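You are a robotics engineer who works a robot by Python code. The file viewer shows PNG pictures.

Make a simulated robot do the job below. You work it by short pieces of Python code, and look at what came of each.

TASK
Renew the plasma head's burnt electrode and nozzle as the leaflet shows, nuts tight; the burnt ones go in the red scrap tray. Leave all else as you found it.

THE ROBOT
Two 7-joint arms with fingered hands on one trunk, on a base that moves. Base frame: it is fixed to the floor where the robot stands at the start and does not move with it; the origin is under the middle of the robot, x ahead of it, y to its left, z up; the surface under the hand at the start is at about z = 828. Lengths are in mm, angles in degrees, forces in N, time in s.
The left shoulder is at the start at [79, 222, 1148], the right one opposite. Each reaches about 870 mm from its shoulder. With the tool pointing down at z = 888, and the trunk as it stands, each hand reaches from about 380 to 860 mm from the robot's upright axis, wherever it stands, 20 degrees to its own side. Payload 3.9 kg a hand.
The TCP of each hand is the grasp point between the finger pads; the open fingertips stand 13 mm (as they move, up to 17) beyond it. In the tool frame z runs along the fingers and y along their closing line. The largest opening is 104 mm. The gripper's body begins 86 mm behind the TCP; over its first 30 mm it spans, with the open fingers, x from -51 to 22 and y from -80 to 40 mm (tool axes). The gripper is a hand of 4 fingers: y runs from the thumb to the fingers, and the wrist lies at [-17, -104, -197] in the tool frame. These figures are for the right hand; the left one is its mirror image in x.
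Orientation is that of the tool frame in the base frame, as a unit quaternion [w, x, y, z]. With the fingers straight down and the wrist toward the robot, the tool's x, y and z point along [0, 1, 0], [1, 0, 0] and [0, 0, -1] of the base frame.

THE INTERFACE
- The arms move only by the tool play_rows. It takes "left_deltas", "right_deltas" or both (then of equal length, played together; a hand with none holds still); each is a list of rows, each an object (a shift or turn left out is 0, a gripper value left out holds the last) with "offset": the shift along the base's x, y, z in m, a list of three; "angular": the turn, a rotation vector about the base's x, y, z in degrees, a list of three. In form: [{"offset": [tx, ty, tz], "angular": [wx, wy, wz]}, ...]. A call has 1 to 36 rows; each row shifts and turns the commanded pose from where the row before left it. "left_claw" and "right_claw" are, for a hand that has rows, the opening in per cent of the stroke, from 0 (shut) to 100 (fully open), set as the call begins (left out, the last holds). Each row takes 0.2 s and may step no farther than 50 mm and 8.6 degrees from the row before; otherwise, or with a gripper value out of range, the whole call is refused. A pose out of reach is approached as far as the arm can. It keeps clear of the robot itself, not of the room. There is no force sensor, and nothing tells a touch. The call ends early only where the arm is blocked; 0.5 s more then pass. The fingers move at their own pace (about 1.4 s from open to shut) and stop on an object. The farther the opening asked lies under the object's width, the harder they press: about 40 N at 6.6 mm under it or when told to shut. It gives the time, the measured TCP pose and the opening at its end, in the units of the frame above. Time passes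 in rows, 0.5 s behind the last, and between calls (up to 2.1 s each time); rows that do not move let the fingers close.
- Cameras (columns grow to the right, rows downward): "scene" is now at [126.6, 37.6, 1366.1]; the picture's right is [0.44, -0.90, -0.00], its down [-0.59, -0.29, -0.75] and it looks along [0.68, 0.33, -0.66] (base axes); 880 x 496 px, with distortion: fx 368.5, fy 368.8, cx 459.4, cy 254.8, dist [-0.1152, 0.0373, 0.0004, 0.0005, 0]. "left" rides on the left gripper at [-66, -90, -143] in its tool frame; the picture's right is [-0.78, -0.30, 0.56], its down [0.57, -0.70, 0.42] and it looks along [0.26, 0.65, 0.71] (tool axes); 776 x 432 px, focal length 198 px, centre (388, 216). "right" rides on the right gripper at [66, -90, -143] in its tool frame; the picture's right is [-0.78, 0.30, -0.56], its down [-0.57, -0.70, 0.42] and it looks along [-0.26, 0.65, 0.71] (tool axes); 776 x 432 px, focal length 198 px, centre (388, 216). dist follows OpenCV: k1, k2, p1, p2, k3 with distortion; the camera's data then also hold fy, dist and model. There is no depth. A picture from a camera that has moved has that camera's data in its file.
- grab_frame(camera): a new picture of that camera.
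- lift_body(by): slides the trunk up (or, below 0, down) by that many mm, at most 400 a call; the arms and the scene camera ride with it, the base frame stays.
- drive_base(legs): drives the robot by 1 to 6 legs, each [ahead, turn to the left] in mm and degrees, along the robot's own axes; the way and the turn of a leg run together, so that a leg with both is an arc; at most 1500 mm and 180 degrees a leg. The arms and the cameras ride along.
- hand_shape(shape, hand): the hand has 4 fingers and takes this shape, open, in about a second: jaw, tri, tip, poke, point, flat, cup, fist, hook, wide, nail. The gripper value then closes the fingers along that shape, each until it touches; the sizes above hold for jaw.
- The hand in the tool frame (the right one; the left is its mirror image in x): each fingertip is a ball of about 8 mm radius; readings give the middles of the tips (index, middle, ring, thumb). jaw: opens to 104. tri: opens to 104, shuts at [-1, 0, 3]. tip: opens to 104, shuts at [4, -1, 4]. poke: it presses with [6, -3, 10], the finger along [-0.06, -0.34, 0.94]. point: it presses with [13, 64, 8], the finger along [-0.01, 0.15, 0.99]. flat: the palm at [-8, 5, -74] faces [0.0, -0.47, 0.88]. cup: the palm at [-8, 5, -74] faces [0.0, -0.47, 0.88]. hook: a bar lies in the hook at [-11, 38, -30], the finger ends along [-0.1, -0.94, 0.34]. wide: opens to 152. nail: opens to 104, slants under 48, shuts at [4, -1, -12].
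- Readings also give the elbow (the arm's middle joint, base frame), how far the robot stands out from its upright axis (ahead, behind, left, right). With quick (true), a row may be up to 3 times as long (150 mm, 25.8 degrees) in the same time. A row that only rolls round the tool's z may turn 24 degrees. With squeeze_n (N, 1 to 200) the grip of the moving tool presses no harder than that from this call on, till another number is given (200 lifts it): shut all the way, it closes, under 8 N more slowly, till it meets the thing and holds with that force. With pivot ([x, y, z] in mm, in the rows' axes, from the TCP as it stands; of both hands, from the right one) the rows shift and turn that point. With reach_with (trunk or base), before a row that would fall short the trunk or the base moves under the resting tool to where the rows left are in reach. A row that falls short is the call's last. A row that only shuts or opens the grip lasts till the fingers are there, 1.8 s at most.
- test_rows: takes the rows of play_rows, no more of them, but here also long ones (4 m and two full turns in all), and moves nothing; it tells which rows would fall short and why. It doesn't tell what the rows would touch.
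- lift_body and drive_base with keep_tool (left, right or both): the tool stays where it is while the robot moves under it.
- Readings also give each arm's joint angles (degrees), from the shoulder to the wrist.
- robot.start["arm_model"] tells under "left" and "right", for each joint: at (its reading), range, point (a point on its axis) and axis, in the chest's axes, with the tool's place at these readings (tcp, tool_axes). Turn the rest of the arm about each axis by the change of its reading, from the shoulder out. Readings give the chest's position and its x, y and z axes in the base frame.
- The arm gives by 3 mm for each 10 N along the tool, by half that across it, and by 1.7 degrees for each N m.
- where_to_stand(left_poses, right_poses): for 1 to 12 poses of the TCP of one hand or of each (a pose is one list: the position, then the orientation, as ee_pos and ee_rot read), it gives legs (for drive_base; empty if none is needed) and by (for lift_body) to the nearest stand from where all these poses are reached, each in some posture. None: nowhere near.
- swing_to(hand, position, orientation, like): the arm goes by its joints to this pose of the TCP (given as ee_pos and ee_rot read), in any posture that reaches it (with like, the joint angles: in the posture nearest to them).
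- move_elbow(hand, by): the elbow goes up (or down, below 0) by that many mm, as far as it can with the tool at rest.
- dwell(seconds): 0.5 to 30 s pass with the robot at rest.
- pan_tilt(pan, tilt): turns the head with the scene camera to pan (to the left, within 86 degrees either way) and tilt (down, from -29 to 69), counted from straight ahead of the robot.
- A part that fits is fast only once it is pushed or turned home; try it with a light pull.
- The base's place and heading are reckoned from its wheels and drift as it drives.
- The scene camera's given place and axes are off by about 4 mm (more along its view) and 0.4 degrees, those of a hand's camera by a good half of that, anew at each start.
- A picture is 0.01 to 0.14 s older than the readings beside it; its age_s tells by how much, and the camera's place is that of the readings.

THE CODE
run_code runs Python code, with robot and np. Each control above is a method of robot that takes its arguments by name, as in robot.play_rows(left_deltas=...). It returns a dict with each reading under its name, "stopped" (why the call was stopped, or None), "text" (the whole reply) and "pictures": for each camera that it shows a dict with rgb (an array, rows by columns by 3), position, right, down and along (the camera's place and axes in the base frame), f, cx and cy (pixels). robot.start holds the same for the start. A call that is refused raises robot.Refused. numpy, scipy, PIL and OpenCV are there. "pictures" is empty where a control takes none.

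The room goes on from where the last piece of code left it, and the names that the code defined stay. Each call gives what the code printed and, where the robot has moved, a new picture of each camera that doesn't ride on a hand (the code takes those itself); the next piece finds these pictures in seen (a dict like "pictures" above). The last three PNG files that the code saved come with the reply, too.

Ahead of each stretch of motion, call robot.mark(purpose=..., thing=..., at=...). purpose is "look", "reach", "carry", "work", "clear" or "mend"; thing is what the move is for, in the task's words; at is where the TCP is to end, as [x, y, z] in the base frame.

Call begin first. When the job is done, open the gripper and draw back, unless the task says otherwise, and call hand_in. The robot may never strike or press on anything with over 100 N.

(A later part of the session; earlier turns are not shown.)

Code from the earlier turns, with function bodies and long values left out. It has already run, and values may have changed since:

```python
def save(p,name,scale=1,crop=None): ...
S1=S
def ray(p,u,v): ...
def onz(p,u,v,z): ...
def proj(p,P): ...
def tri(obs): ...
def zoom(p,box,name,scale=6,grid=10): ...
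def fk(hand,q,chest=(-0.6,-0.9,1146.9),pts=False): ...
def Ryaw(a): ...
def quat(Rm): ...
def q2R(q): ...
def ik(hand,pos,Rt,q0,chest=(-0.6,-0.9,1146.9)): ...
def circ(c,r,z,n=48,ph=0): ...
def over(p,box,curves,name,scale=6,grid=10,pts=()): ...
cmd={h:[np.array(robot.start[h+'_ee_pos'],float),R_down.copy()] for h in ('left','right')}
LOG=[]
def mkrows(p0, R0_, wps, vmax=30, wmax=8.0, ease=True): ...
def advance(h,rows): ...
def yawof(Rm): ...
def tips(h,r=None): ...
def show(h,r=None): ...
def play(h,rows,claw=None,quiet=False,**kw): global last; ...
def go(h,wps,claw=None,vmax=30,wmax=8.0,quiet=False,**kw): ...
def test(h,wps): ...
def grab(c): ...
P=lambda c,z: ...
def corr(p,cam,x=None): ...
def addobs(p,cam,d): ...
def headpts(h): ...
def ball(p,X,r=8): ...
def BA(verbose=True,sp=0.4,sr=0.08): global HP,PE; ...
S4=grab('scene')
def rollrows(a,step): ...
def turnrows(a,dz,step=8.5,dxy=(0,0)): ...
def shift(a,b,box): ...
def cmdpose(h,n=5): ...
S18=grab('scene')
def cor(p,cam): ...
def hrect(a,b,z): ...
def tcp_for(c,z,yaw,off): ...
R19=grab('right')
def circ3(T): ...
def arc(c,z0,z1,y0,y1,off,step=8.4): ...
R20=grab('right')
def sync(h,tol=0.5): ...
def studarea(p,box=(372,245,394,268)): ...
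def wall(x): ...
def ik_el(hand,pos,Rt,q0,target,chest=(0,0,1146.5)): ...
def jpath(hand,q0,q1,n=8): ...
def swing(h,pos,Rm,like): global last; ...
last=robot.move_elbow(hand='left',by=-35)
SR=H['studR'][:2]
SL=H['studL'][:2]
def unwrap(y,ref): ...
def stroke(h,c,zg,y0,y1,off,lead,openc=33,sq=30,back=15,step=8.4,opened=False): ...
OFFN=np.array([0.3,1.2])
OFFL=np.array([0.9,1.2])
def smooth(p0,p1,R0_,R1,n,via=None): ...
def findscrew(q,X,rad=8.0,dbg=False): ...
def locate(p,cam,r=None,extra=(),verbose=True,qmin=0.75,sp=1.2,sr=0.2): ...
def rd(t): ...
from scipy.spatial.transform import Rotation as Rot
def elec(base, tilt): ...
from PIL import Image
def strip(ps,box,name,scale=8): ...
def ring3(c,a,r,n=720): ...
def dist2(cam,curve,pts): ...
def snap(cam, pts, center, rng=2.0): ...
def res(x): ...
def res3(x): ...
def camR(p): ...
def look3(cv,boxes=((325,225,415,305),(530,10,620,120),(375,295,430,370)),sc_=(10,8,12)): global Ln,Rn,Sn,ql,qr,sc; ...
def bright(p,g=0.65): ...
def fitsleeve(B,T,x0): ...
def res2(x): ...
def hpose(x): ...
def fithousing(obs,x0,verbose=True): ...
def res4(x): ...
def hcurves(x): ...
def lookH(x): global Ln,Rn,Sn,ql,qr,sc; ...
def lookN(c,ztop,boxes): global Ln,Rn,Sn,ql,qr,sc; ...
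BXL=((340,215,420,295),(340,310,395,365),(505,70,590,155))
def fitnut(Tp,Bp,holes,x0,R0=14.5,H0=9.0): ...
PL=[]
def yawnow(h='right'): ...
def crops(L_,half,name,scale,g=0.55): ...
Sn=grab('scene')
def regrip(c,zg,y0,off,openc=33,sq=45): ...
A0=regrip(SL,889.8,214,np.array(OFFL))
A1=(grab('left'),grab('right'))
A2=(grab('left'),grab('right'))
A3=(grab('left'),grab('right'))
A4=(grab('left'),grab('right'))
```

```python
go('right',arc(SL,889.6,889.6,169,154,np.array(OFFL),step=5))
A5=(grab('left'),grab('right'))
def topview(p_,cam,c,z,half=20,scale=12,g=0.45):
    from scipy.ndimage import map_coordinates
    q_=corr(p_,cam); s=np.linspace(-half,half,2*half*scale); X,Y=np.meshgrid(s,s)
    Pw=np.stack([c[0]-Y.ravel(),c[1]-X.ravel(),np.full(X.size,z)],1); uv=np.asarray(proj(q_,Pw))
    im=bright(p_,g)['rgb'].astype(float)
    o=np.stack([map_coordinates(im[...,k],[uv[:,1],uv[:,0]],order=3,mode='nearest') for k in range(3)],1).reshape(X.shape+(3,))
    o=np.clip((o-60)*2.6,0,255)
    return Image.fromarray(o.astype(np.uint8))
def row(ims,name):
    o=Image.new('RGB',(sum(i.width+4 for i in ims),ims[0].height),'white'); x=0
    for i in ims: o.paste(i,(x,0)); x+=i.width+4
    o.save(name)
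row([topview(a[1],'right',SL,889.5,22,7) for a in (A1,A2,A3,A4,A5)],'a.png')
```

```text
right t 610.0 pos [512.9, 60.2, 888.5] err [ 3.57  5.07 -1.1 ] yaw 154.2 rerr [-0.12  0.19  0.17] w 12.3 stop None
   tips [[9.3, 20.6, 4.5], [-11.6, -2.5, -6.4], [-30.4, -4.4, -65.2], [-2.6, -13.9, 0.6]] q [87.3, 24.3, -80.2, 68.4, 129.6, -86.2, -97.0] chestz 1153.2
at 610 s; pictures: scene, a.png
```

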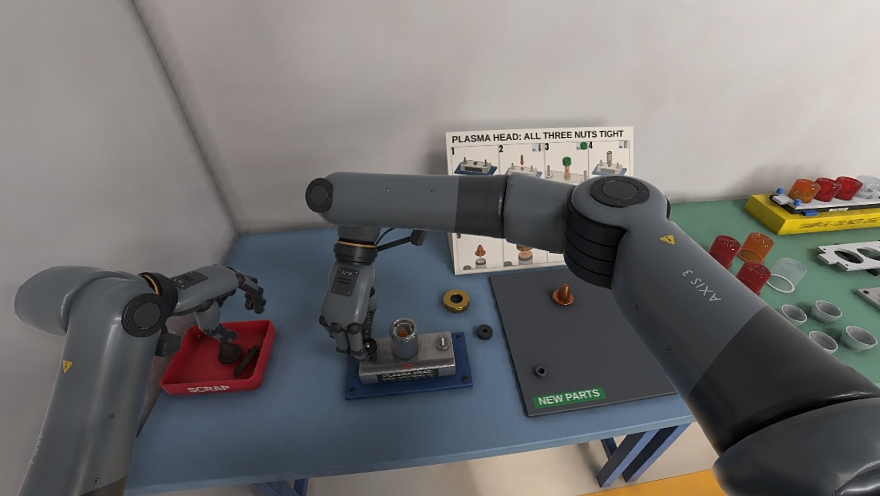

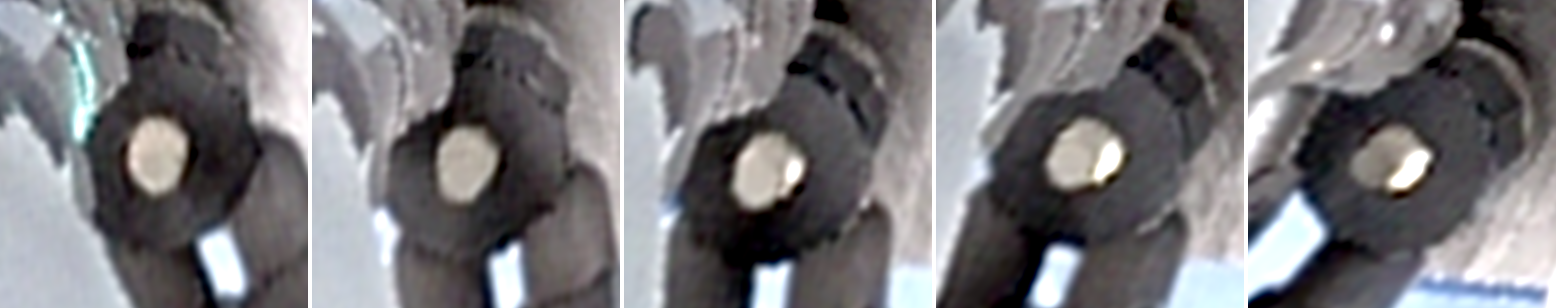

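```python
sync('right')
p=cmd['right'][0].copy()
robot.mark(purpose='clear',thing='left thumb nut',at=[float(p[0]),float(p[1]),925.])
r=go('right',[(p+[0,0,0.5],Ryaw(154),2),(p+[0,0,4],Ryaw(154),4),(p+[0,2,28],Ryaw(150),12)],claw=36)
for i,l in enumerate(LOG[:96]):
    p_=np.array(l['right_ee_pos'])
    if i>=30 and (i%4==0 or i>88 or i<42):
        Rm=Rot.from_quat(np.roll(l['right_ee_rot'],-1)).as_matrix()
        print(i,l['t'],p_,'yaw %.1f'%(np.degrees(np.arctan2(Rm[1,1],Rm[0,1]))),l['right_joint angles'],l['right_elbow'])
print(last['chest position'],last['robot x, y, heading'])
Ln=grab('left'); Sn=grab('scene'); ql=locate(Ln,'left'); sc=locate(Sn,'scene')
cv=[circ(SL,14.5,889.5),circ(SL,14.5,880),circ(SL,4,892.8),circ(SL,12,876)]
over(bright(ql),BXL[2],cv,'c.png',scale=10); over(bright(sc),BXL[1],cv,'b.png',scale=14)
```

```text
right t 613.2 pos [508.3, 56.5, 917.1] err [-0.97 -0.84  0.16] yaw 149.8 rerr [-0.37  0.18 -0.16] w 37.7 stop None
   tips [[9.1, 27.5, 3.8], [-11.4, 25.7, 4.1], [-30.4, -7.1, -54.2], [0.0, -28.2, 1.5]] q [88.7, 27.6, -78.5, 72.3, 130.6, -85.3, -91.2] chestz 1152.3
30 82.2 [497.8 -68.1 934.3] yaw -20.0 [100.9, 59.1, -103.6, 134.3, 56.4, -80.3, 122.8] [324.1, -368.4, 1258.9]
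31 83.8 [497.3 -63.8 889.2] yaw -47.9 [97.2, 45.7, -102.2, 124.0, 67.6, -92.9, 148.0] [358.7, -316.3, 1225.2]
32 85.8 [496.  -63.3 889.9] yaw -47.7 [97.2, 45.8, -102.3, 124.2, 67.5, -92.9, 148.0] [358.7, -316.3, 1225.2]
33 88.6 [498.2 -65.7 889.7] yaw 30.4 [98.4, 69.9, -116.9, 132.8, 35.8, -38.4, 82.4] [288.4, -414.4, 1249.2]
34 91.7 [496.8 -64.2 890.8] yaw -54.0 [96.9, 43.9, -101.2, 121.8, 71.3, -95.4, 152.5] [360.9, -309.3, 1227.1]
35 92.8 [497.3 -64.3 890.9] yaw -53.9 [96.9, 43.9, -101.3, 121.8, 71.2, -95.4, 152.4] [360.5, -308.1, 1224.7]
36 95.4 [499.3 -65.4 890.9] yaw 36.2 [100.4, 70.9, -118.5, 132.1, 38.6, -32.9, 75.5] [280.2, -418.6, 1254.3]
37 97.6 [496.6 -64.6 890.5] yaw -54.3 [96.3, 44.3, -100.3, 122.0, 71.4, -95.9, 152.2] [359.6, -310.9, 1227.7]
38 98.7 [497.6 -65.4 890.6] yaw -54.1 [96.3, 44.4, -100.3, 122.0, 71.3, -95.9, 152.1] [357.4, -309.6, 1223.3]
39 101.3 [498.5 -67.6 891.2] yaw 36.0 [98.6, 71.1, -116.5, 132.3, 39.6, -34.5, 73.9] [281.4, -419.0, 1250.4]
40 103.5 [497.5 -65.1 891.8] yaw -54.1 [95.3, 44.1, -99.7, 121.6, 70.6, -96.6, 152.0] [364.8, -305.7, 1220.2]
41 104.6 [497.9 -62.5 890.6] yaw -54.0 [95.3, 44.1, -99.8, 121.7, 70.6, -96.5, 152.0] [364.8, -305.7, 1220.2]
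44 110.6 [497.3 -64.7 891.9] yaw -54.3 [95.1, 44.4, -99.3, 122.1, 70.3, -97.0, 152.1] [360.1, -312.6, 1216.9]
48 119.3 [497.6 -65.1 894.9] yaw 36.0 [97.7, 71.5, -114.7, 132.6, 41.2, -35.0, 72.6] [280.9, -421.9, 1244.6]
52 127.8 [497.7 -63.6 893.4] yaw -54.3 [93.7, 44.4, -97.3, 121.7, 70.1, -99.0, 151.3] [362.6, -312.6, 1208.7]
56 135.4 [497.  -64.2 891.8] yaw -54.1 [92.9, 44.6, -96.7, 121.9, 69.5, -99.3, 151.2] [362.5, -318.0, 1203.5]
60 144.7 [498.3 -65.8 894.3] yaw 35.8 [94.1, 72.4, -110.3, 132.9, 42.8, -36.9, 69.9] [277.2, -426.6, 1231.7]
64 153.2 [497.5 -61.3 892.5] yaw -54.3 [90.3, 44.4, -94.7, 121.5, 68.1, -101.1, 150.6] [361.1, -320.6, 1195.3]
68 160.9 [498.6 -63.3 894.5] yaw -54.4 [90.8, 44.7, -94.4, 121.7, 68.4, -101.3, 150.5] [361.8, -318.5, 1195.5]
72 169.7 [497.3 -64.6 894. ] yaw 35.6 [90.4, 72.5, -106.7, 133.0, 43.0, -38.9, 68.5] [275.6, -428.9, 1226.9]
76 178.0 [497.4 -63.2 895.4] yaw -54.3 [88.1, 44.5, -92.0, 121.5, 67.2, -103.4, 149.6] [359.4, -323.0, 1186.8]
80 185.7 [496.3 -65.  895.7] yaw -54.1 [86.9, 44.4, -91.8, 121.3, 66.0, -103.7, 149.4] [361.4, -318.4, 1180.6]
84 194.2 [ 537.1 -150.4  861.3] yaw -5.2 [82.0, 72.4, -104.7, 128.6, 34.3, -60.3, 101.8] [277.2, -437.6, 1196.2]
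88 202.7 [ 594.3 -190.1  904.6] yaw 74.5 [85.9, 72.1, -91.4, 95.8, 129.6, -47.0, -50.6] [278.9, -430.9, 1219.0]
89 204.2 [ 594.4 -190.2  904.5] yaw 74.5 [85.9, 72.1, -91.4, 95.8, 129.6, -47.0, -50.6] [278.9, -430.9, 1219.0]
90 205.9 [ 594.5 -190.1  904.4] yaw 74.5 [85.9, 72.1, -91.4, 95.8, 129.6, -47.1, -50.6] [278.9, -430.9, 1219.0]
91 207.5 [ 594.4 -189.9  904.6] yaw 74.5 [85.9, 72.1, -91.4, 95.8, 129.6, -47.0, -50.6] [278.9, -430.9, 1219.0]
92 208.0 [ 594.2 -190.2  904.7] yaw 74.5 [85.9, 72.1, -91.4, 95.8, 129.6, -47.0, -50.6] [278.9, -430.9, 1219.0]
93 210.3 [ 594.2 -190.3  904.6] yaw 74.5 [85.9, 72.1, -91.4, 95.8, 129.6, -47.0, -50.6] [278.9, -430.9, 1219.0]
94 211.9 [ 594.2 -190.8  904.6] yaw 74.5 [85.9, 72.2, -91.4, 95.8, 129.6, -47.1, -50.6] [282.7, -429.8, 1215.7]
95 215.8 [509.8  55.7 926.5] yaw 149.3 [90.4, 28.9, -78.6, 73.3, 132.3, -85.5, -90.2] [381.7, -241.7, 1181.6]
[0.9, -0.6, 1152.3] [4.0, -0.5, 0.2]
left ['scrFL', 'scrBL'] corr [ 0.23  0.44 -0.18  0.04  0.1   0.19] sd [0.55 0.62 0.81] res 0.29 tcp [559.33 245.84 934.72] yaw -33.19
scene ['scrFL', 'scrFR', 'scrBR'] corr [ 0.3  -0.01 -0.16  0.04 -0.01  0.01] sd [1.02 1.06 1.01] res 0.15 tcp None yaw 0.00
at 613 s; pictures: scene, c.png, b.png
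```

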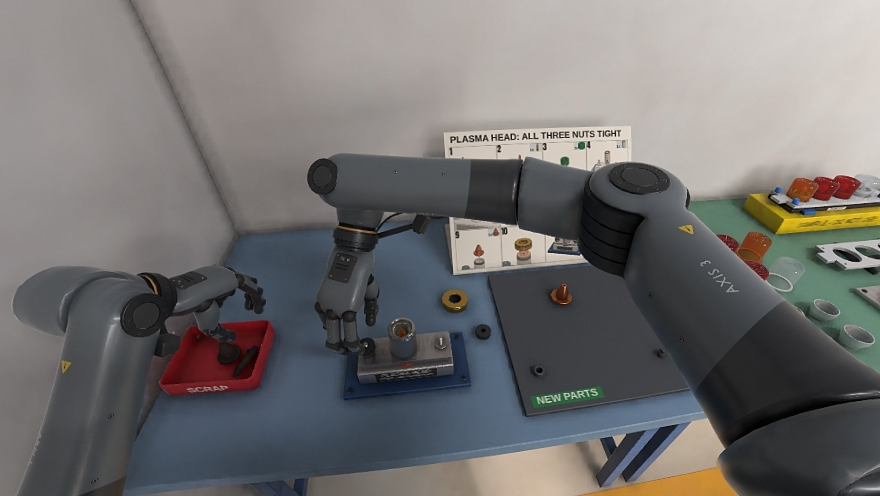

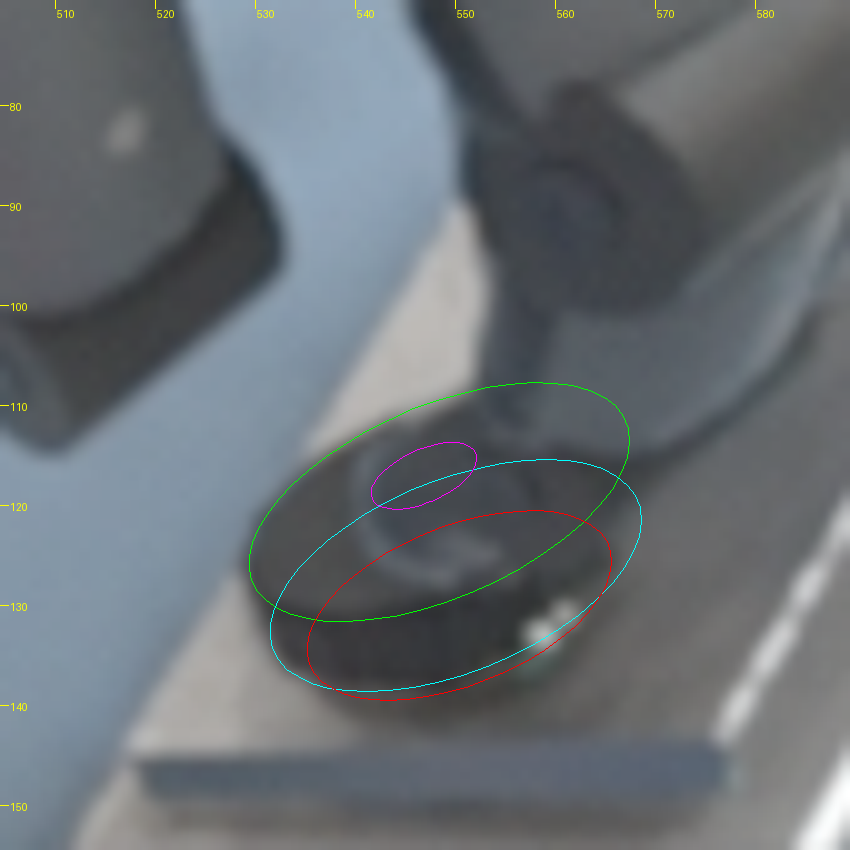

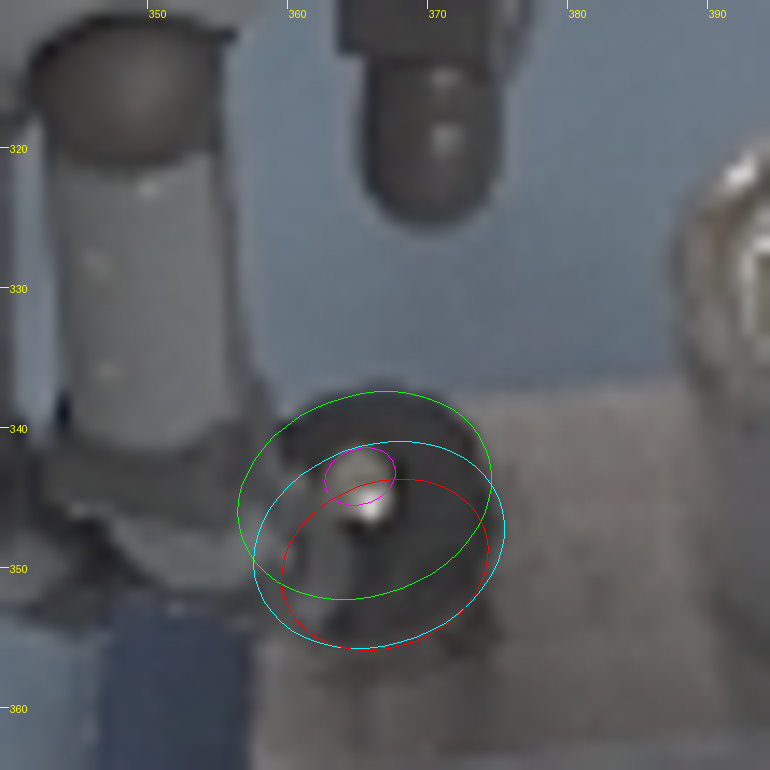

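```python
wps=[(np.array([514,46,946.]),Ryaw(130),20),(np.array([530,-40,952.]),Ryaw(80),25),(np.array([540,-135,925.]),Ryaw(20),25),(np.array([540,-150,875.]),Ryaw(-5),20),(np.array([540,-150,852.]),Ryaw(-5),12)]
t=test('right',wps)
if 'every row is in reach' in t['text']:
    robot.mark(purpose='reach',thing='right thumb nut',at=[540.,-150.,833.])
    r=go('right',wps,claw=37)
    R102=grab('right'); qr=locate(R102,'right')
    NR=np.array([540,-150.])+(Ryaw(-5)@np.array([0.3,1.2,0]))[:2]
    over(bright(qr),(330,215,420,300),[circ(NR,14.5,832.3),circ(NR,4,832.3),circ(NR,14.5,822.3)],'a.png',scale=10)
    Ln=grab('left'); ql=locate(Ln,'left'); over(bright(ql),BXL[2],cv,'c.png',scale=10)
    save(R102,'b.png',scale=2)
```

```text
every row is in reach
right fingertips at the last pose, as now bent (base frame): [[568.0, -144.0, 848.0], [565.0, -164.0, 848.0], [530.0, -180.0, 906.0], [512.0, -148.0, 850.0]]
right t 618.4 pos [540.1, -150.7, 852.1] err [ 0.1 -0.7  0.1] yaw -4.9 rerr [0.09 0.24 0.06] w 38.2 stop None
   tips [[8.3, 26.3, 4.0], [-10.8, 27.5, 3.7], [-30.4, -7.1, -54.2], [0.0, -28.2, 1.5]] q [88.8, 71.2, -112.9, 127.8, 34.3, -56.6, 105.3] chestz 1144.8
right ['scrFR', 'scrBR'] corr [-0.32  0.9  -0.19  0.    0.    0.01] sd [0.17 0.2  0.5 ] res 0.04 tcp [ 539.78 -149.8   851.91] yaw -4.93
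left ['scrFL', 'scrBL'] corr [ 0.14 -0.03 -0.42  0.04  0.12  0.18] sd [0.54 0.62 0.81] res 0.30 tcp [559.54 245.47 934.18] yaw -33.19
at 618 s; pictures: scene, a.png, c.png, b.png
```

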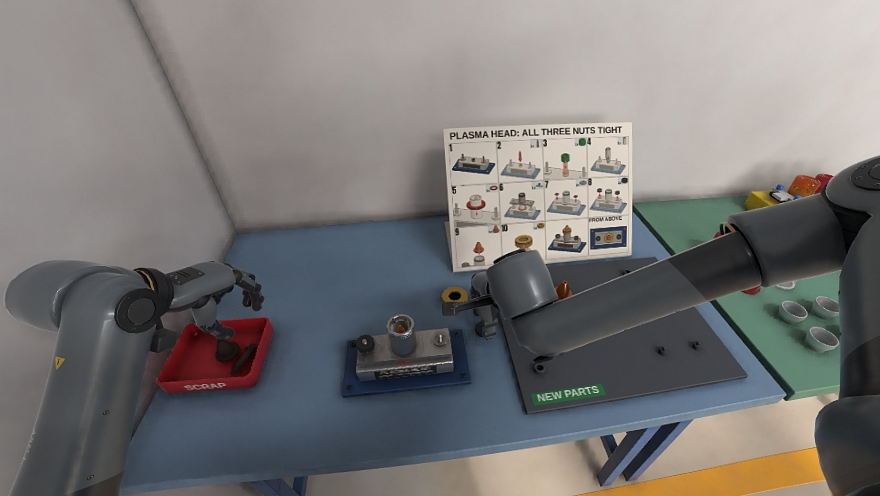

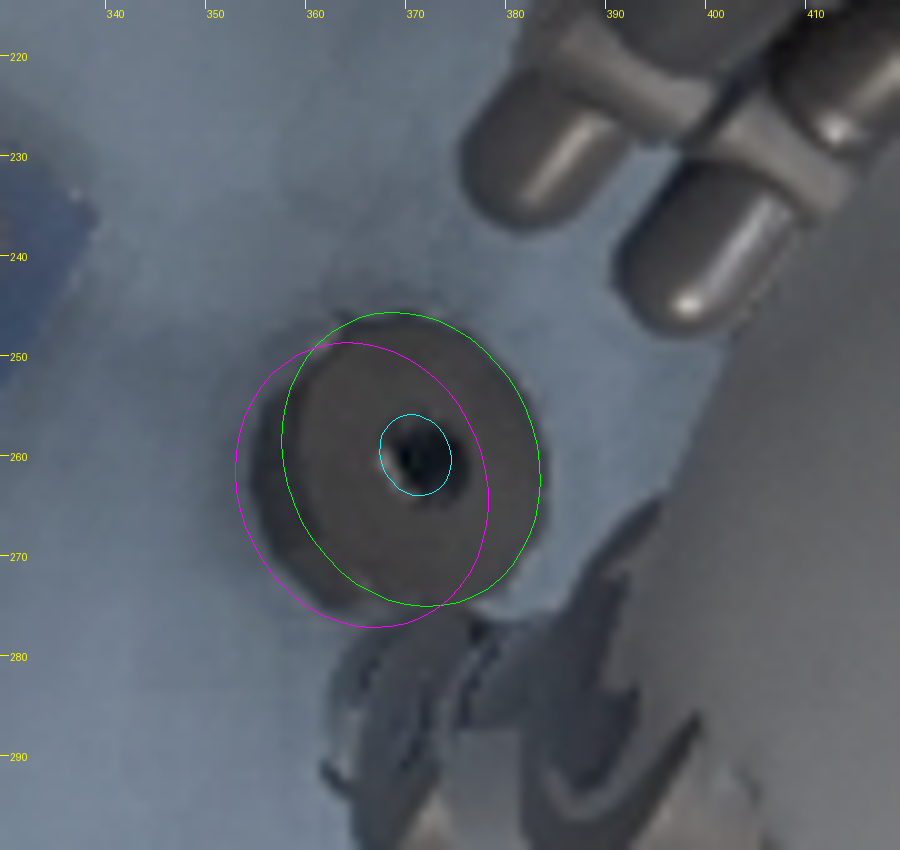

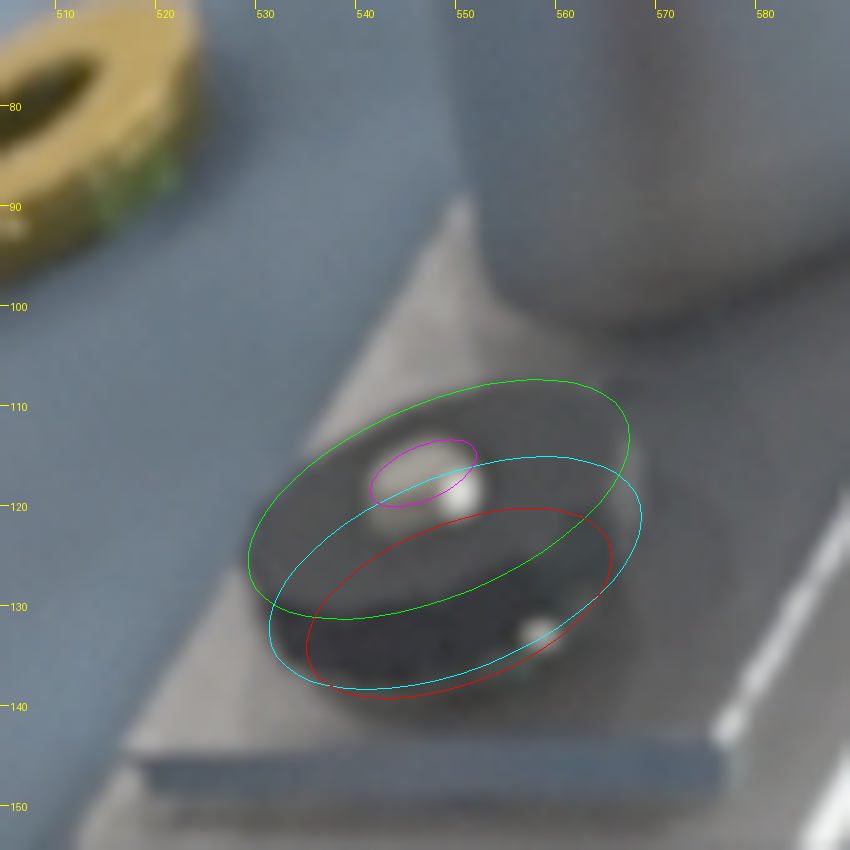

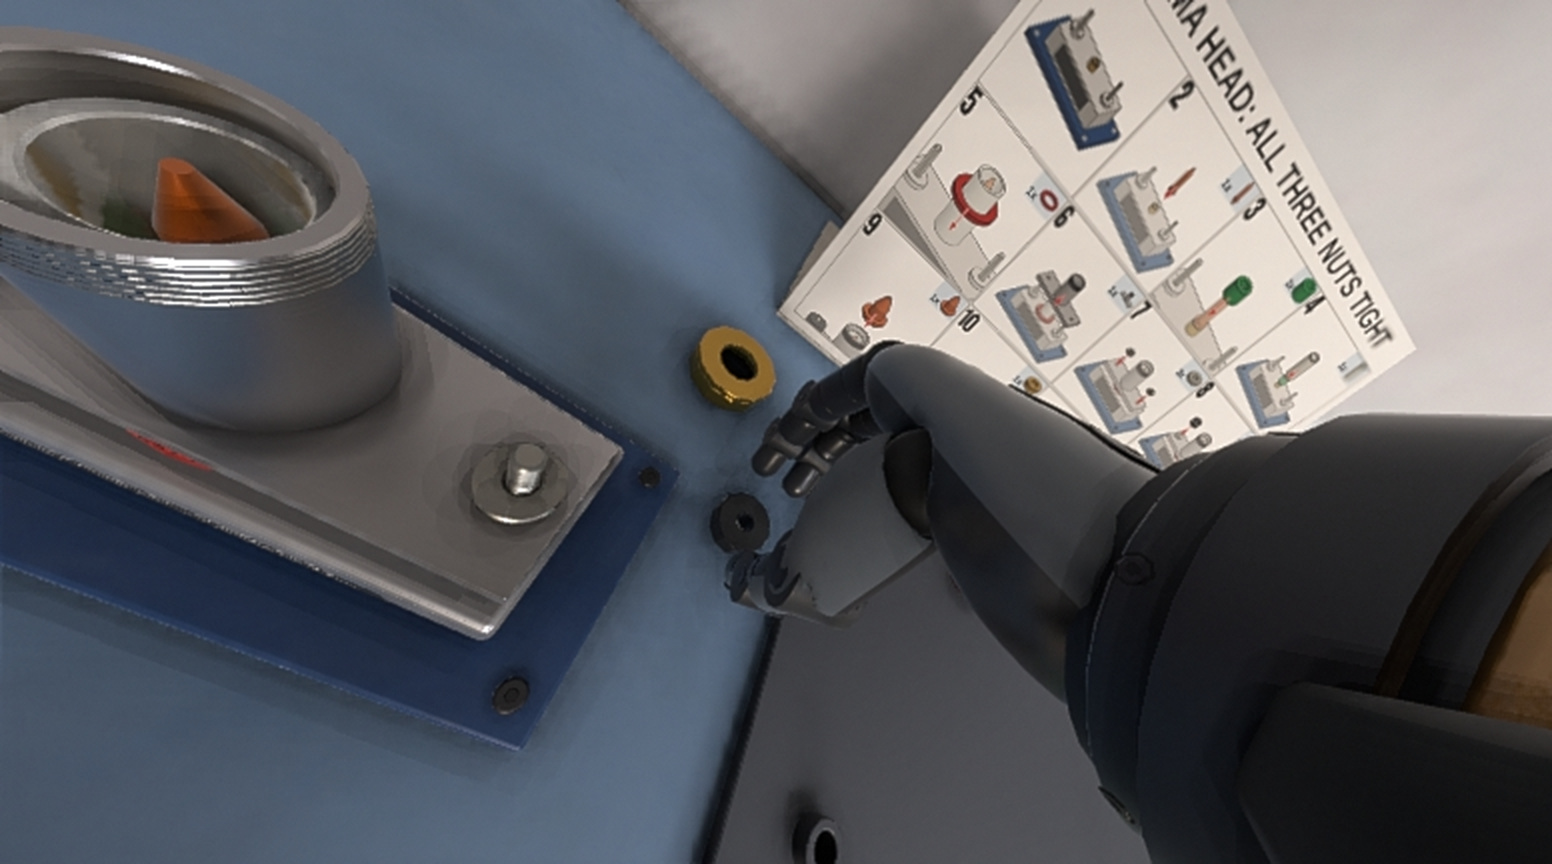

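```python
g=onz(qr,372.3,260.8,832.3); print(g, qr['R'].T@(g-qr['tcp']))
R5_=Ryaw(-5)
tg=tcp_for(g[:2],832.8,-5,np.array([0.5,1.0]))
robot.mark(purpose='reach',thing='right thumb nut',at=[float(x) for x in tg])
r=go('right',[(tg+[0,0,4],R5_,8),(tg,R5_,4)],quiet=True)
r=play('right',[{},{},{}],claw=0,squeeze_n=25)
R103=grab('right')
t2=tcp_for(SR,906,34,np.array([1.0,0.6]))
robot.mark(purpose='carry',thing='right thumb nut',at=[float(t2[0]),float(t2[1]),893.5])
p=cmd['right'][0].copy()
r=go('right',[(p+[0,0,14],R5_,7),(np.array([533,-142,895.]),Ryaw(3),22),(np.array([512,-100,918.]),Ryaw(22),22),(t2+[1,-5,8],Ryaw(32),18),(t2,Ryaw(34),6)])
BXR=((340,215,420,295),(412,305,467,360),(565,0,650,85))
lookN(SR,906,BXR)
```

```text
[ 541.07 -151.3   832.3 ] [-1.41  1.49 19.61]
right t 620.7 pos [541.3, -152.7, 833.8] err [ 1.27 -0.99  1.  ] yaw -4.8 rerr [0.09 0.24 0.22] w 19.0 stop None
   tips [[8.4, 17.6, 4.1], [-10.9, 12.6, 3.2], [-30.6, -7.2, -58.4], [-0.8, -19.5, 4.2]] q [87.2, 69.7, -114.4, 126.0, 31.3, -55.4, 107.4] chestz 1145.3
right t 623.5 pos [499.7, -67.0, 908.2] err [ 1.09 -1.78  2.2 ] yaw 33.6 rerr [ 0.05  0.1  -0.36] w 16.0 stop None
   tips [[8.4, 17.6, 4.1], [-10.9, 12.6, 3.2], [-29.8, -5.5, -63.7], [-0.9, -19.3, 3.1]] q [98.8, 72.4, -113.4, 133.6, 43.9, -37.1, 72.9] chestz 1146.4
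right ['scrFL', 'scrFR'] corr [ 0.07  0.61 -0.23  0.01 -0.01  0.01] sd [0.33 0.34 0.58] res 0.03 tcp [499.77 -66.39 907.97] yaw 33.65
at 624 s; pictures: scene, a.png, b.png, c.png
```

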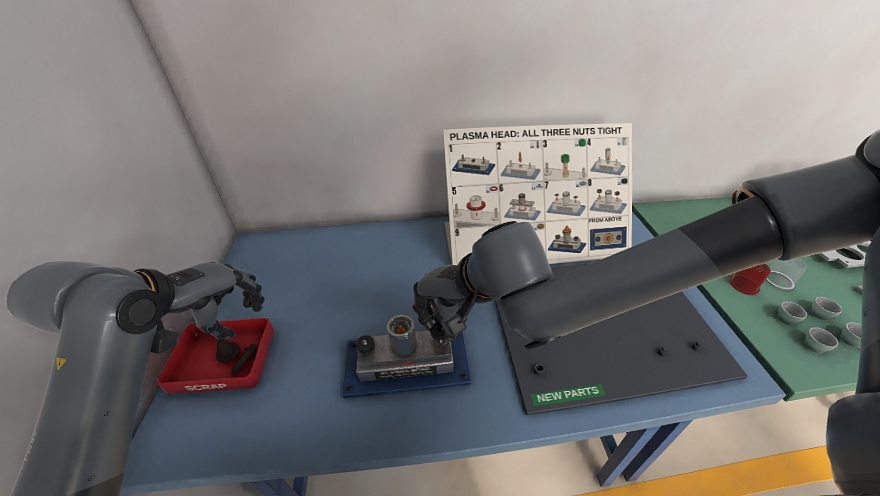

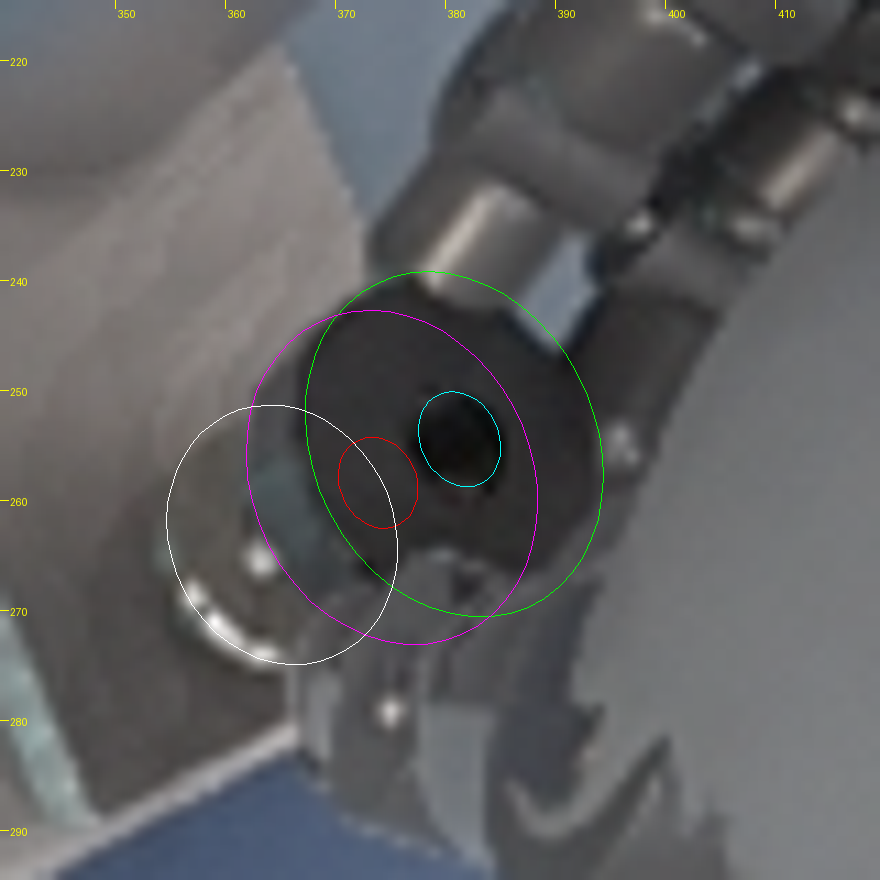

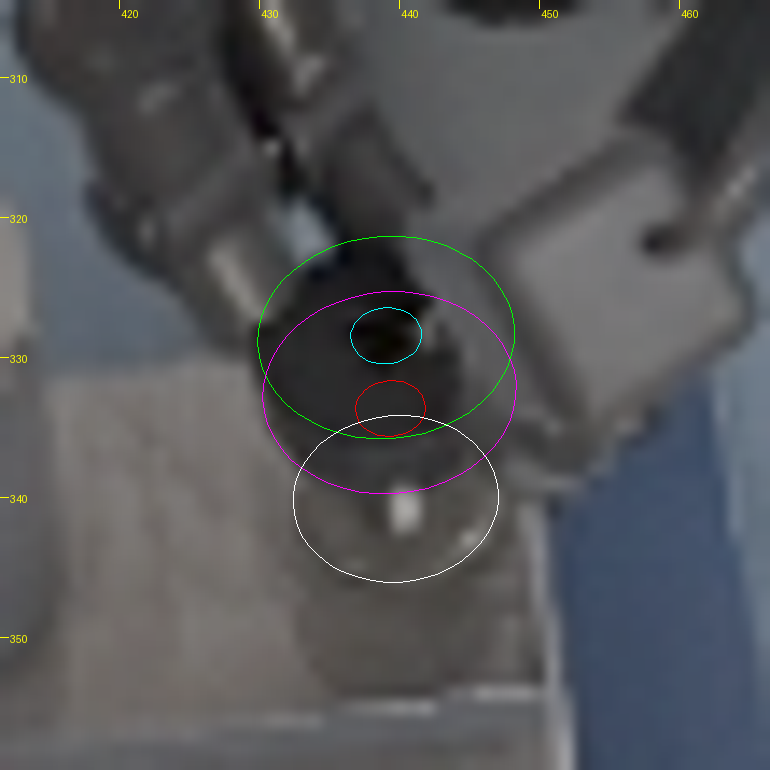

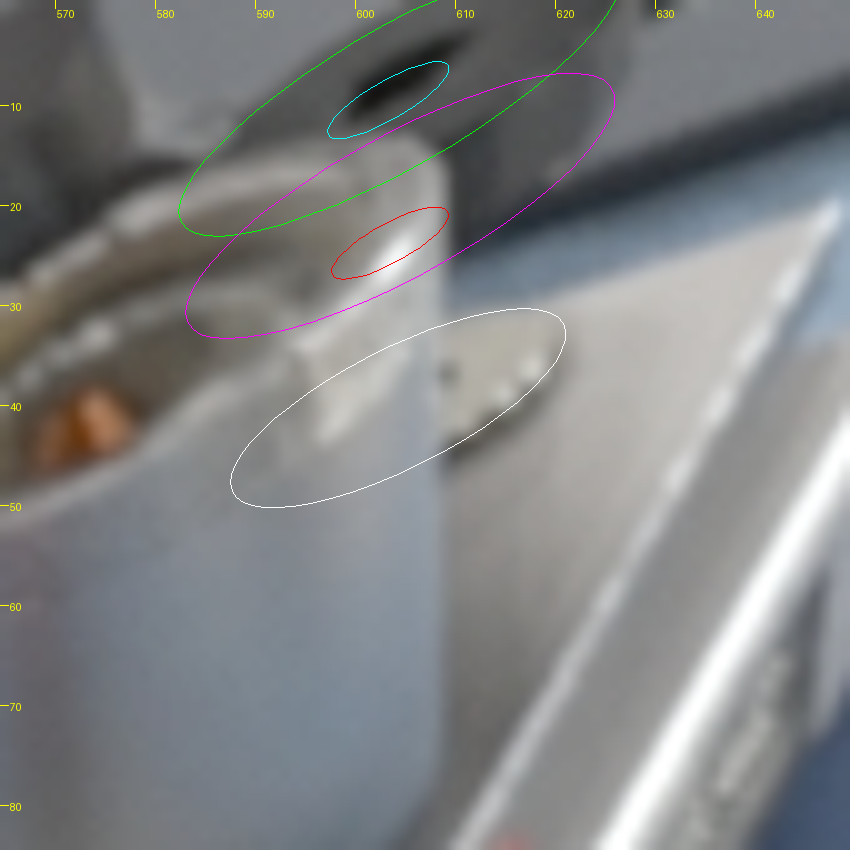

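```python
h_,e_=tri([(qr,381.0,254.9),(sc,438.8,328.4),(ql,605,7.3)]); print(h_,e_)
d=P(SR,903)-h_; print(d)
d[:2]=np.clip(d[:2],-2,2)
RN=cmd['right'][1].copy()
p=cmd['right'][0]+d
r=go('right',[(p,RN,2.5),(p+[0,0,-10.5],RN,1.8)])
lookN(SR,894.5,BXR)
print(cmd['right'][0],cmdpose('right'))
```

```text
[497.32 -63.89 907.36] [0.5, 0.5, 0.0]
[ 1.23 -0.17 -4.36]
right t 625.4 pos [500.5, -66.0, 894.8] err [ 0.66 -0.61  3.66] yaw 33.8 rerr [ 0.2  -0.11 -0.21] w 15.7 stop None
   tips [[8.4, 17.6, 4.1], [-11.0, 11.8, 2.7], [-29.8, -5.5, -63.7], [-0.5, -19.5, 2.1]] q [96.1, 71.6, -113.1, 132.4, 40.4, -36.9, 74.4] chestz 1146.5
right ['scrFL', 'scrFR'] corr [ 1.56  0.65  0.06 -0.01 -0.04  0.02] sd [0.3  0.3  0.56] res 0.06 tcp [502.06 -65.35 894.86] yaw 33.82
[499.84 -65.39 891.14] [499.99 -66.3  891.6 ]
at 625 s; pictures: scene, a.png, b.png, c.png
```

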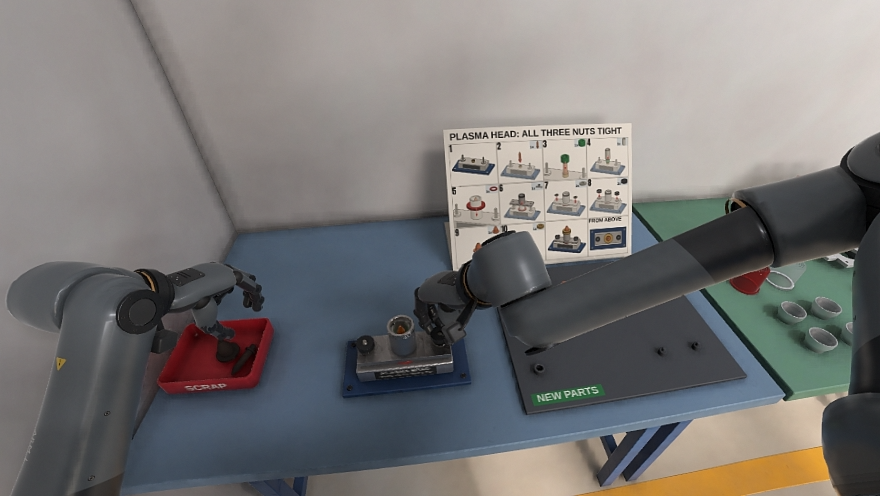

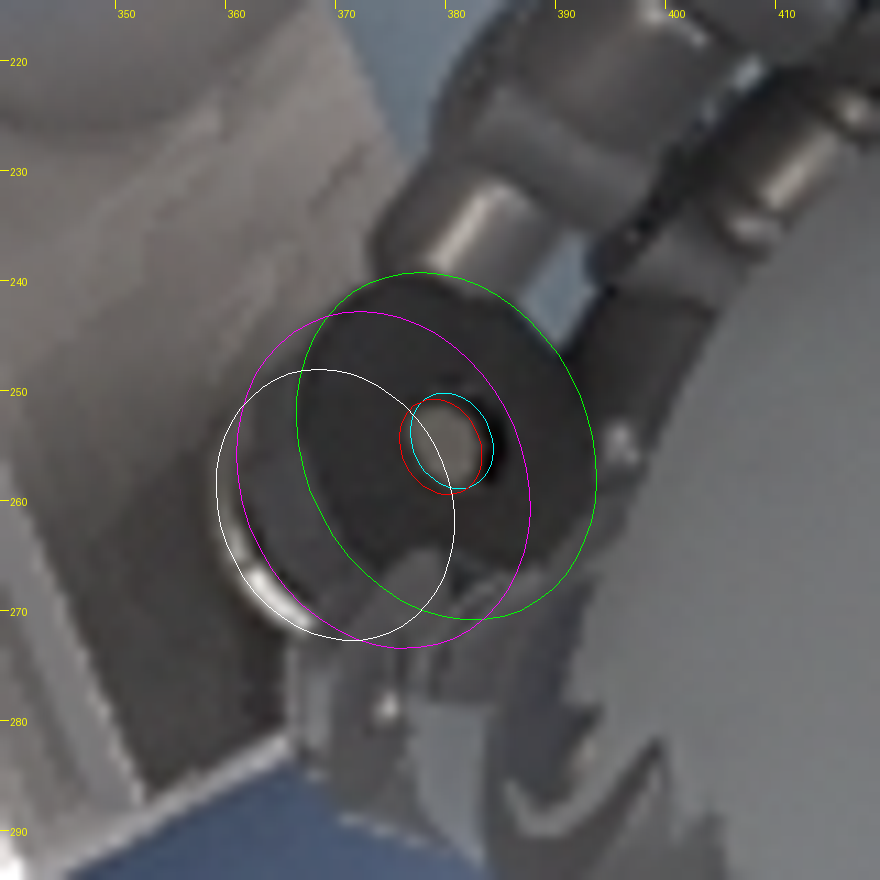

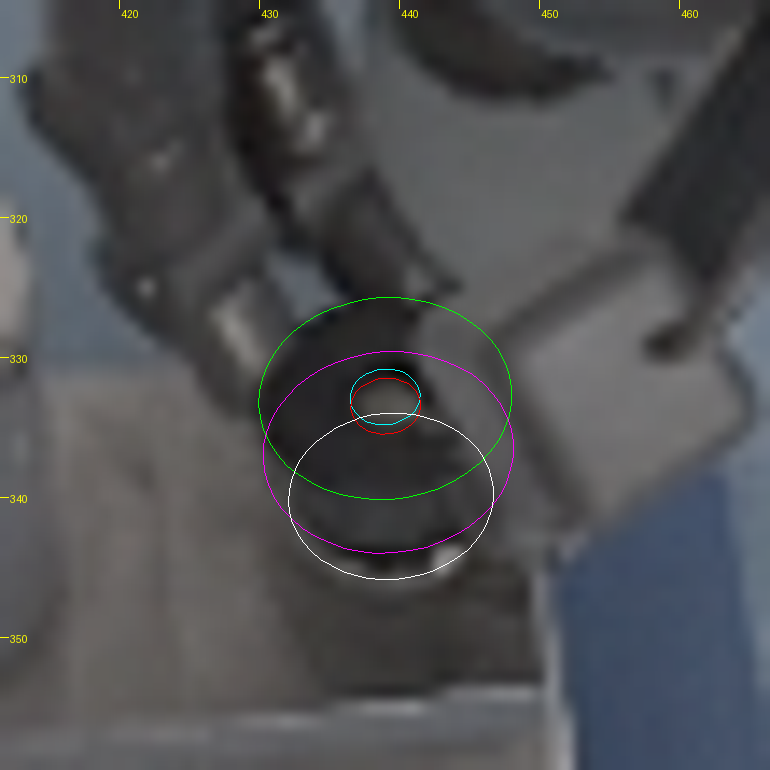

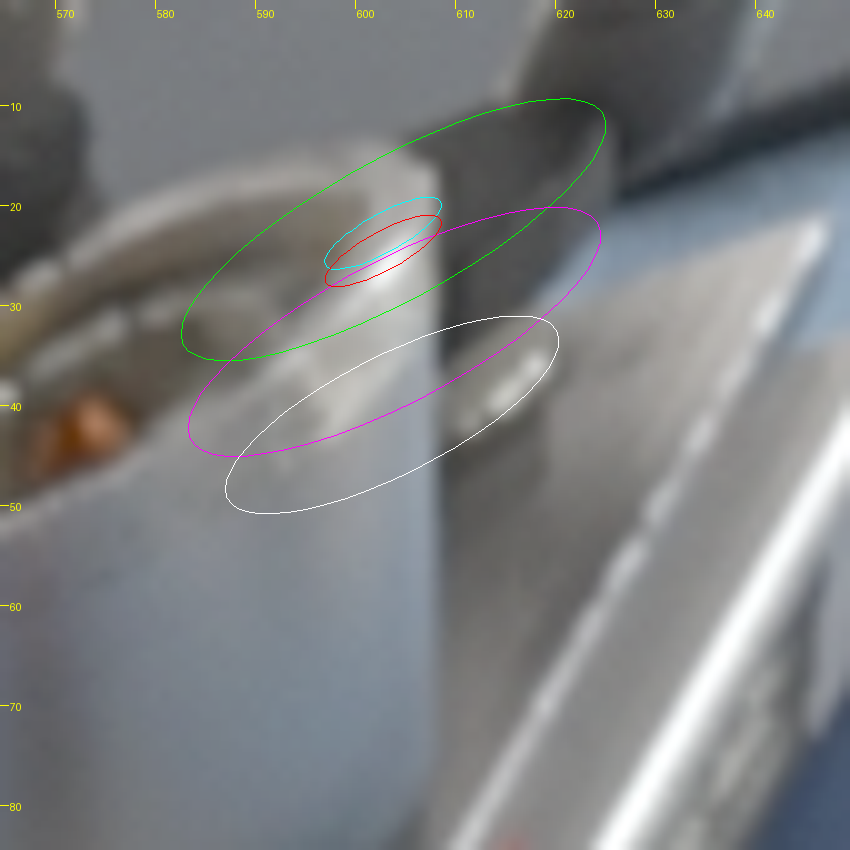

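```python
robot.mark(purpose='work',thing='right thumb nut',at=[float(SR[0]),float(SR[1]),890.])
o1=np.array([1.9,-0.2])
r=go('right',arc(SR,891.6,891.6,34,-54,o1))
TR=88; PR=[grab('right')]
for k in range(4):
    stroke('right',SR,894.0-0.3*k,36,-54,np.array(OFFN),-2.2); TR+=90
    print(TR,[last['right_fingertips'][i] for i in (0,1,3)])
    PR.append(grab('right'))
    if last['stopped']: break
crops([(a,(383,255)) for a in PR],20,'a.png',7)
print(cmd['right'][0],cmdpose('right'))
```

```text
right t 628.2 pos [496.4, -66.5, 894.3] err [-0.73 -1.17  2.7 ] yaw -54.0 rerr [-0.   -0.36  0.  ] w 16.4 stop None
   tips [[8.3, 16.6, 3.7], [-11.0, 11.8, 2.7], [-29.8, -5.5, -63.7], [-0.5, -19.5, 2.1]] q [93.1, 45.2, -97.3, 122.6, 69.2, -98.8, 151.5] chestz 1145.7
t 634.8 zg 894.0 z0 895.7 z1 893.6 yaw -54.3 c0 [497.93 -64.27  12.81] [1.88 1.51] c1 [498.95 -64.53  12.46] [2.35 1.72] w 16.7 None
178 [[7.9, 18.8, 4.3], [-11.2, 13.5, 2.9], [0.1, -17.6, 2.7]]
t 641.0 zg 893.7 z0 894.5 z1 892.7 yaw -54.3 c0 [498.22 -63.06  12.49] [1.28 1.82] c1 [497.24 -64.96  12.58] [0.9  1.85] w 16.6 None
268 [[6.9, 18.9, 4.2], [-11.5, 15.0, 3.2], [1.9, -17.7, 3.3]]
t 647.3 zg 893.4 z0 893.1 z1 892.6 yaw -54.0 c0 [499.51 -64.17  13.21] [1.1  3.28] c1 [500.42 -64.    13.03] [3.2  3.08] w 19.0 None
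358 [[9.2, 20.6, 4.3], [-11.3, 14.6, 2.9], [-1.0, -16.5, 2.0]]
t 653.4 zg 893.1 z0 894.1 z1 891.6 yaw -54.0 c0 [497.81 -62.19  13.61] [2.88 1.97] c1 [496.57 -64.12  12.95] [0.67 1.53] w 18.6 None
448 [[7.9, 18.5, 3.5], [-11.6, 15.3, 3.1], [-0.2, -18.4, 2.4]]
[497.6  -63.26 890.9 ] [497.46 -63.42 891.35]
at 653 s; pictures: scene, a.png
```

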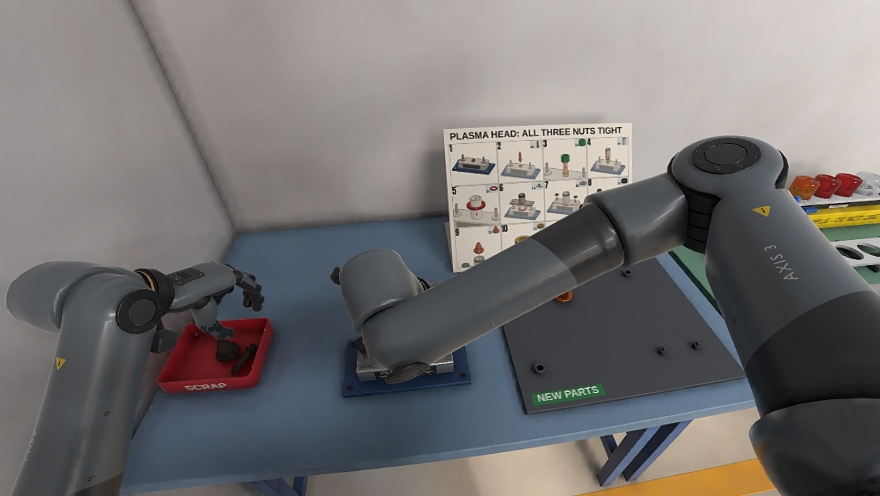

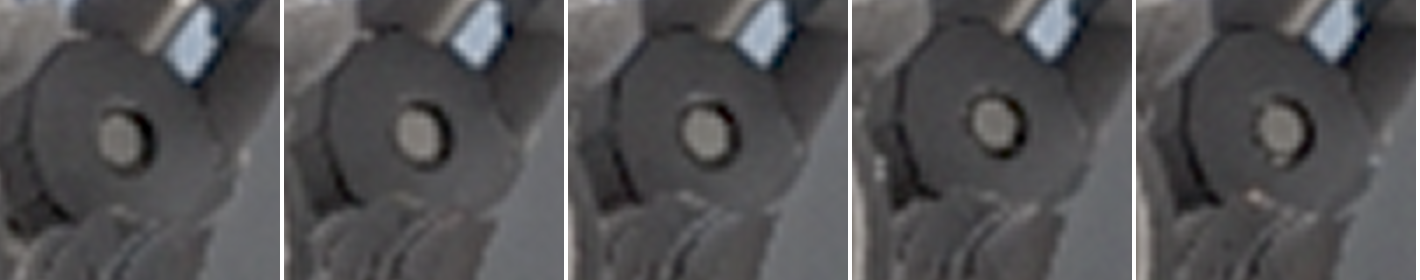

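```python
PR=[]
for k in range(11):
    stroke('right',SR,max(889.8,894.2-1.25*(TR-88)/360),36,-54,np.array(OFFN),-0.9); TR+=90
    print(TR,[last['right_fingertips'][i] for i in (0,1,3)])
    if k%2==0: PR.append(grab('right'))
    if last['stopped'] or yawnow()>-53.4: break
crops([(a,(383,255)) for a in PR],20,'a.png',6)
print(cmd['right'][0],cmdpose('right'))
```

```text
t 659.7 zg 893.0 z0 892.8 z1 892.2 yaw -53.9 c0 [497.53 -62.89  12.84] [1.79 2.09] c1 [498.49 -64.03  13.29] [1.92 1.56] w 17.1 None
538 [[8.4, 19.2, 4.1], [-11.8, 14.4, 3.2], [0.9, -18.7, 3.7]]
t 666.5 zg 892.6 z0 891.5 z1 891.8 yaw -54.0 c0 [498.23 -63.89  12.79] [0.57 2.08] c1 [498.11 -64.42  12.7 ] [1.26 0.95] w 17.4 None
628 [[8.6, 17.6, 3.9], [-10.3, 15.0, 2.6], [-1.2, -18.6, 2.6]]
t 673.3 zg 892.3 z0 893.1 z1 891.8 yaw -54.1 c0 [497.71 -62.47  13.17] [2.02 1.47] c1 [499.05 -62.84  12.96] [2.15 1.87] w 18.4 None
718 [[7.6, 19.5, 3.5], [-10.4, 15.4, 2.8], [-0.6, -17.9, 2.2]]
t 680.5 zg 892.0 z0 892.8 z1 891.1 yaw -53.9 c0 [499.33 -63.19  13.1 ] [1.14 1.49] c1 [499.04 -63.09  12.88] [1.62 1.54] w 18.0 None
808 [[8.2, 18.7, 4.2], [-10.9, 15.0, 3.7], [0.4, -18.3, 2.1]]
t 687.6 zg 891.7 z0 891.3 z1 889.8 yaw -53.7 c0 [498.4  -62.63  13.78] [1.66 1.36] c1 [497.38 -64.74  12.55] [0.77 1.23] w 16.7 None
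898 [[7.9, 17.8, 4.5], [-11.0, 14.9, 3.6], [0.1, -18.3, 2.2]]
t 694.6 zg 891.4 z0 891.1 z1 891.2 yaw -53.9 c0 [499.28 -63.83  13.28] [-0.31  0.86] c1 [499.44 -64.36  12.83] [1.36 1.08] w 17.6 None
988 [[7.9, 18.2, 4.5], [-10.9, 14.7, 3.8], [-1.1, -18.6, 1.4]]
t 702.1 zg 891.1 z0 890.5 z1 889.7 yaw -53.9 c0 [499.74 -64.25  13.19] [-0.74  1.38] c1 [498.76 -63.85  12.83] [0.38 1.23] w 18.0 None
1078 [[8.0, 17.9, 4.3], [-11.6, 15.1, 4.1], [0.3, -18.6, 1.5]]
t 709.1 zg 890.8 z0 888.6 z1 888.4 yaw -54.0 c0 [498.35 -63.04  12.94] [0.19 0.34] c1 [498.29 -63.83  12.58] [0.21 0.82] w 17.8 None
1168 [[7.4, 17.4, 4.1], [-11.0, 15.0, 3.1], [-1.3, -18.7, 2.4]]
t 716.6 zg 890.5 z0 888.6 z1 889.6 yaw -53.7 c0 [499.75 -62.86  13.17] [0.25 0.75] c1 [498.57 -64.02  12.38] [1.01 1.26] w 18.8 None
1258 [[8.7, 17.4, 4.0], [-10.9, 14.6, 2.9], [0.3, -18.1, 1.9]]
t 723.6 zg 890.1 z0 888.5 z1 888.4 yaw -53.9 c0 [498.09 -62.92  13.46] [ 0.14 -0.26] c1 [497.86 -65.92  12.86] [0.08 0.45] w 15.6 None
1348 [[8.8, 16.6, 4.3], [-11.1, 15.0, 3.8], [-0.2, -19.4, 2.5]]
t 730.9 zg 889.8 z0 888.4 z1 888.3 yaw -53.7 c0 [499.12 -63.89  13.34] [0.13 0.63] c1 [498.18 -64.01  13.13] [-0.16  1.  ] w 19.0 None
1438 [[8.3, 17.6, 3.9], [-10.8, 16.3, 3.1], [-1.2, -19.1, 1.8]]
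[497.6  -63.26 888.93] [498.29 -61.45 887.18]
at 731 s; pictures: scene, a.png
```

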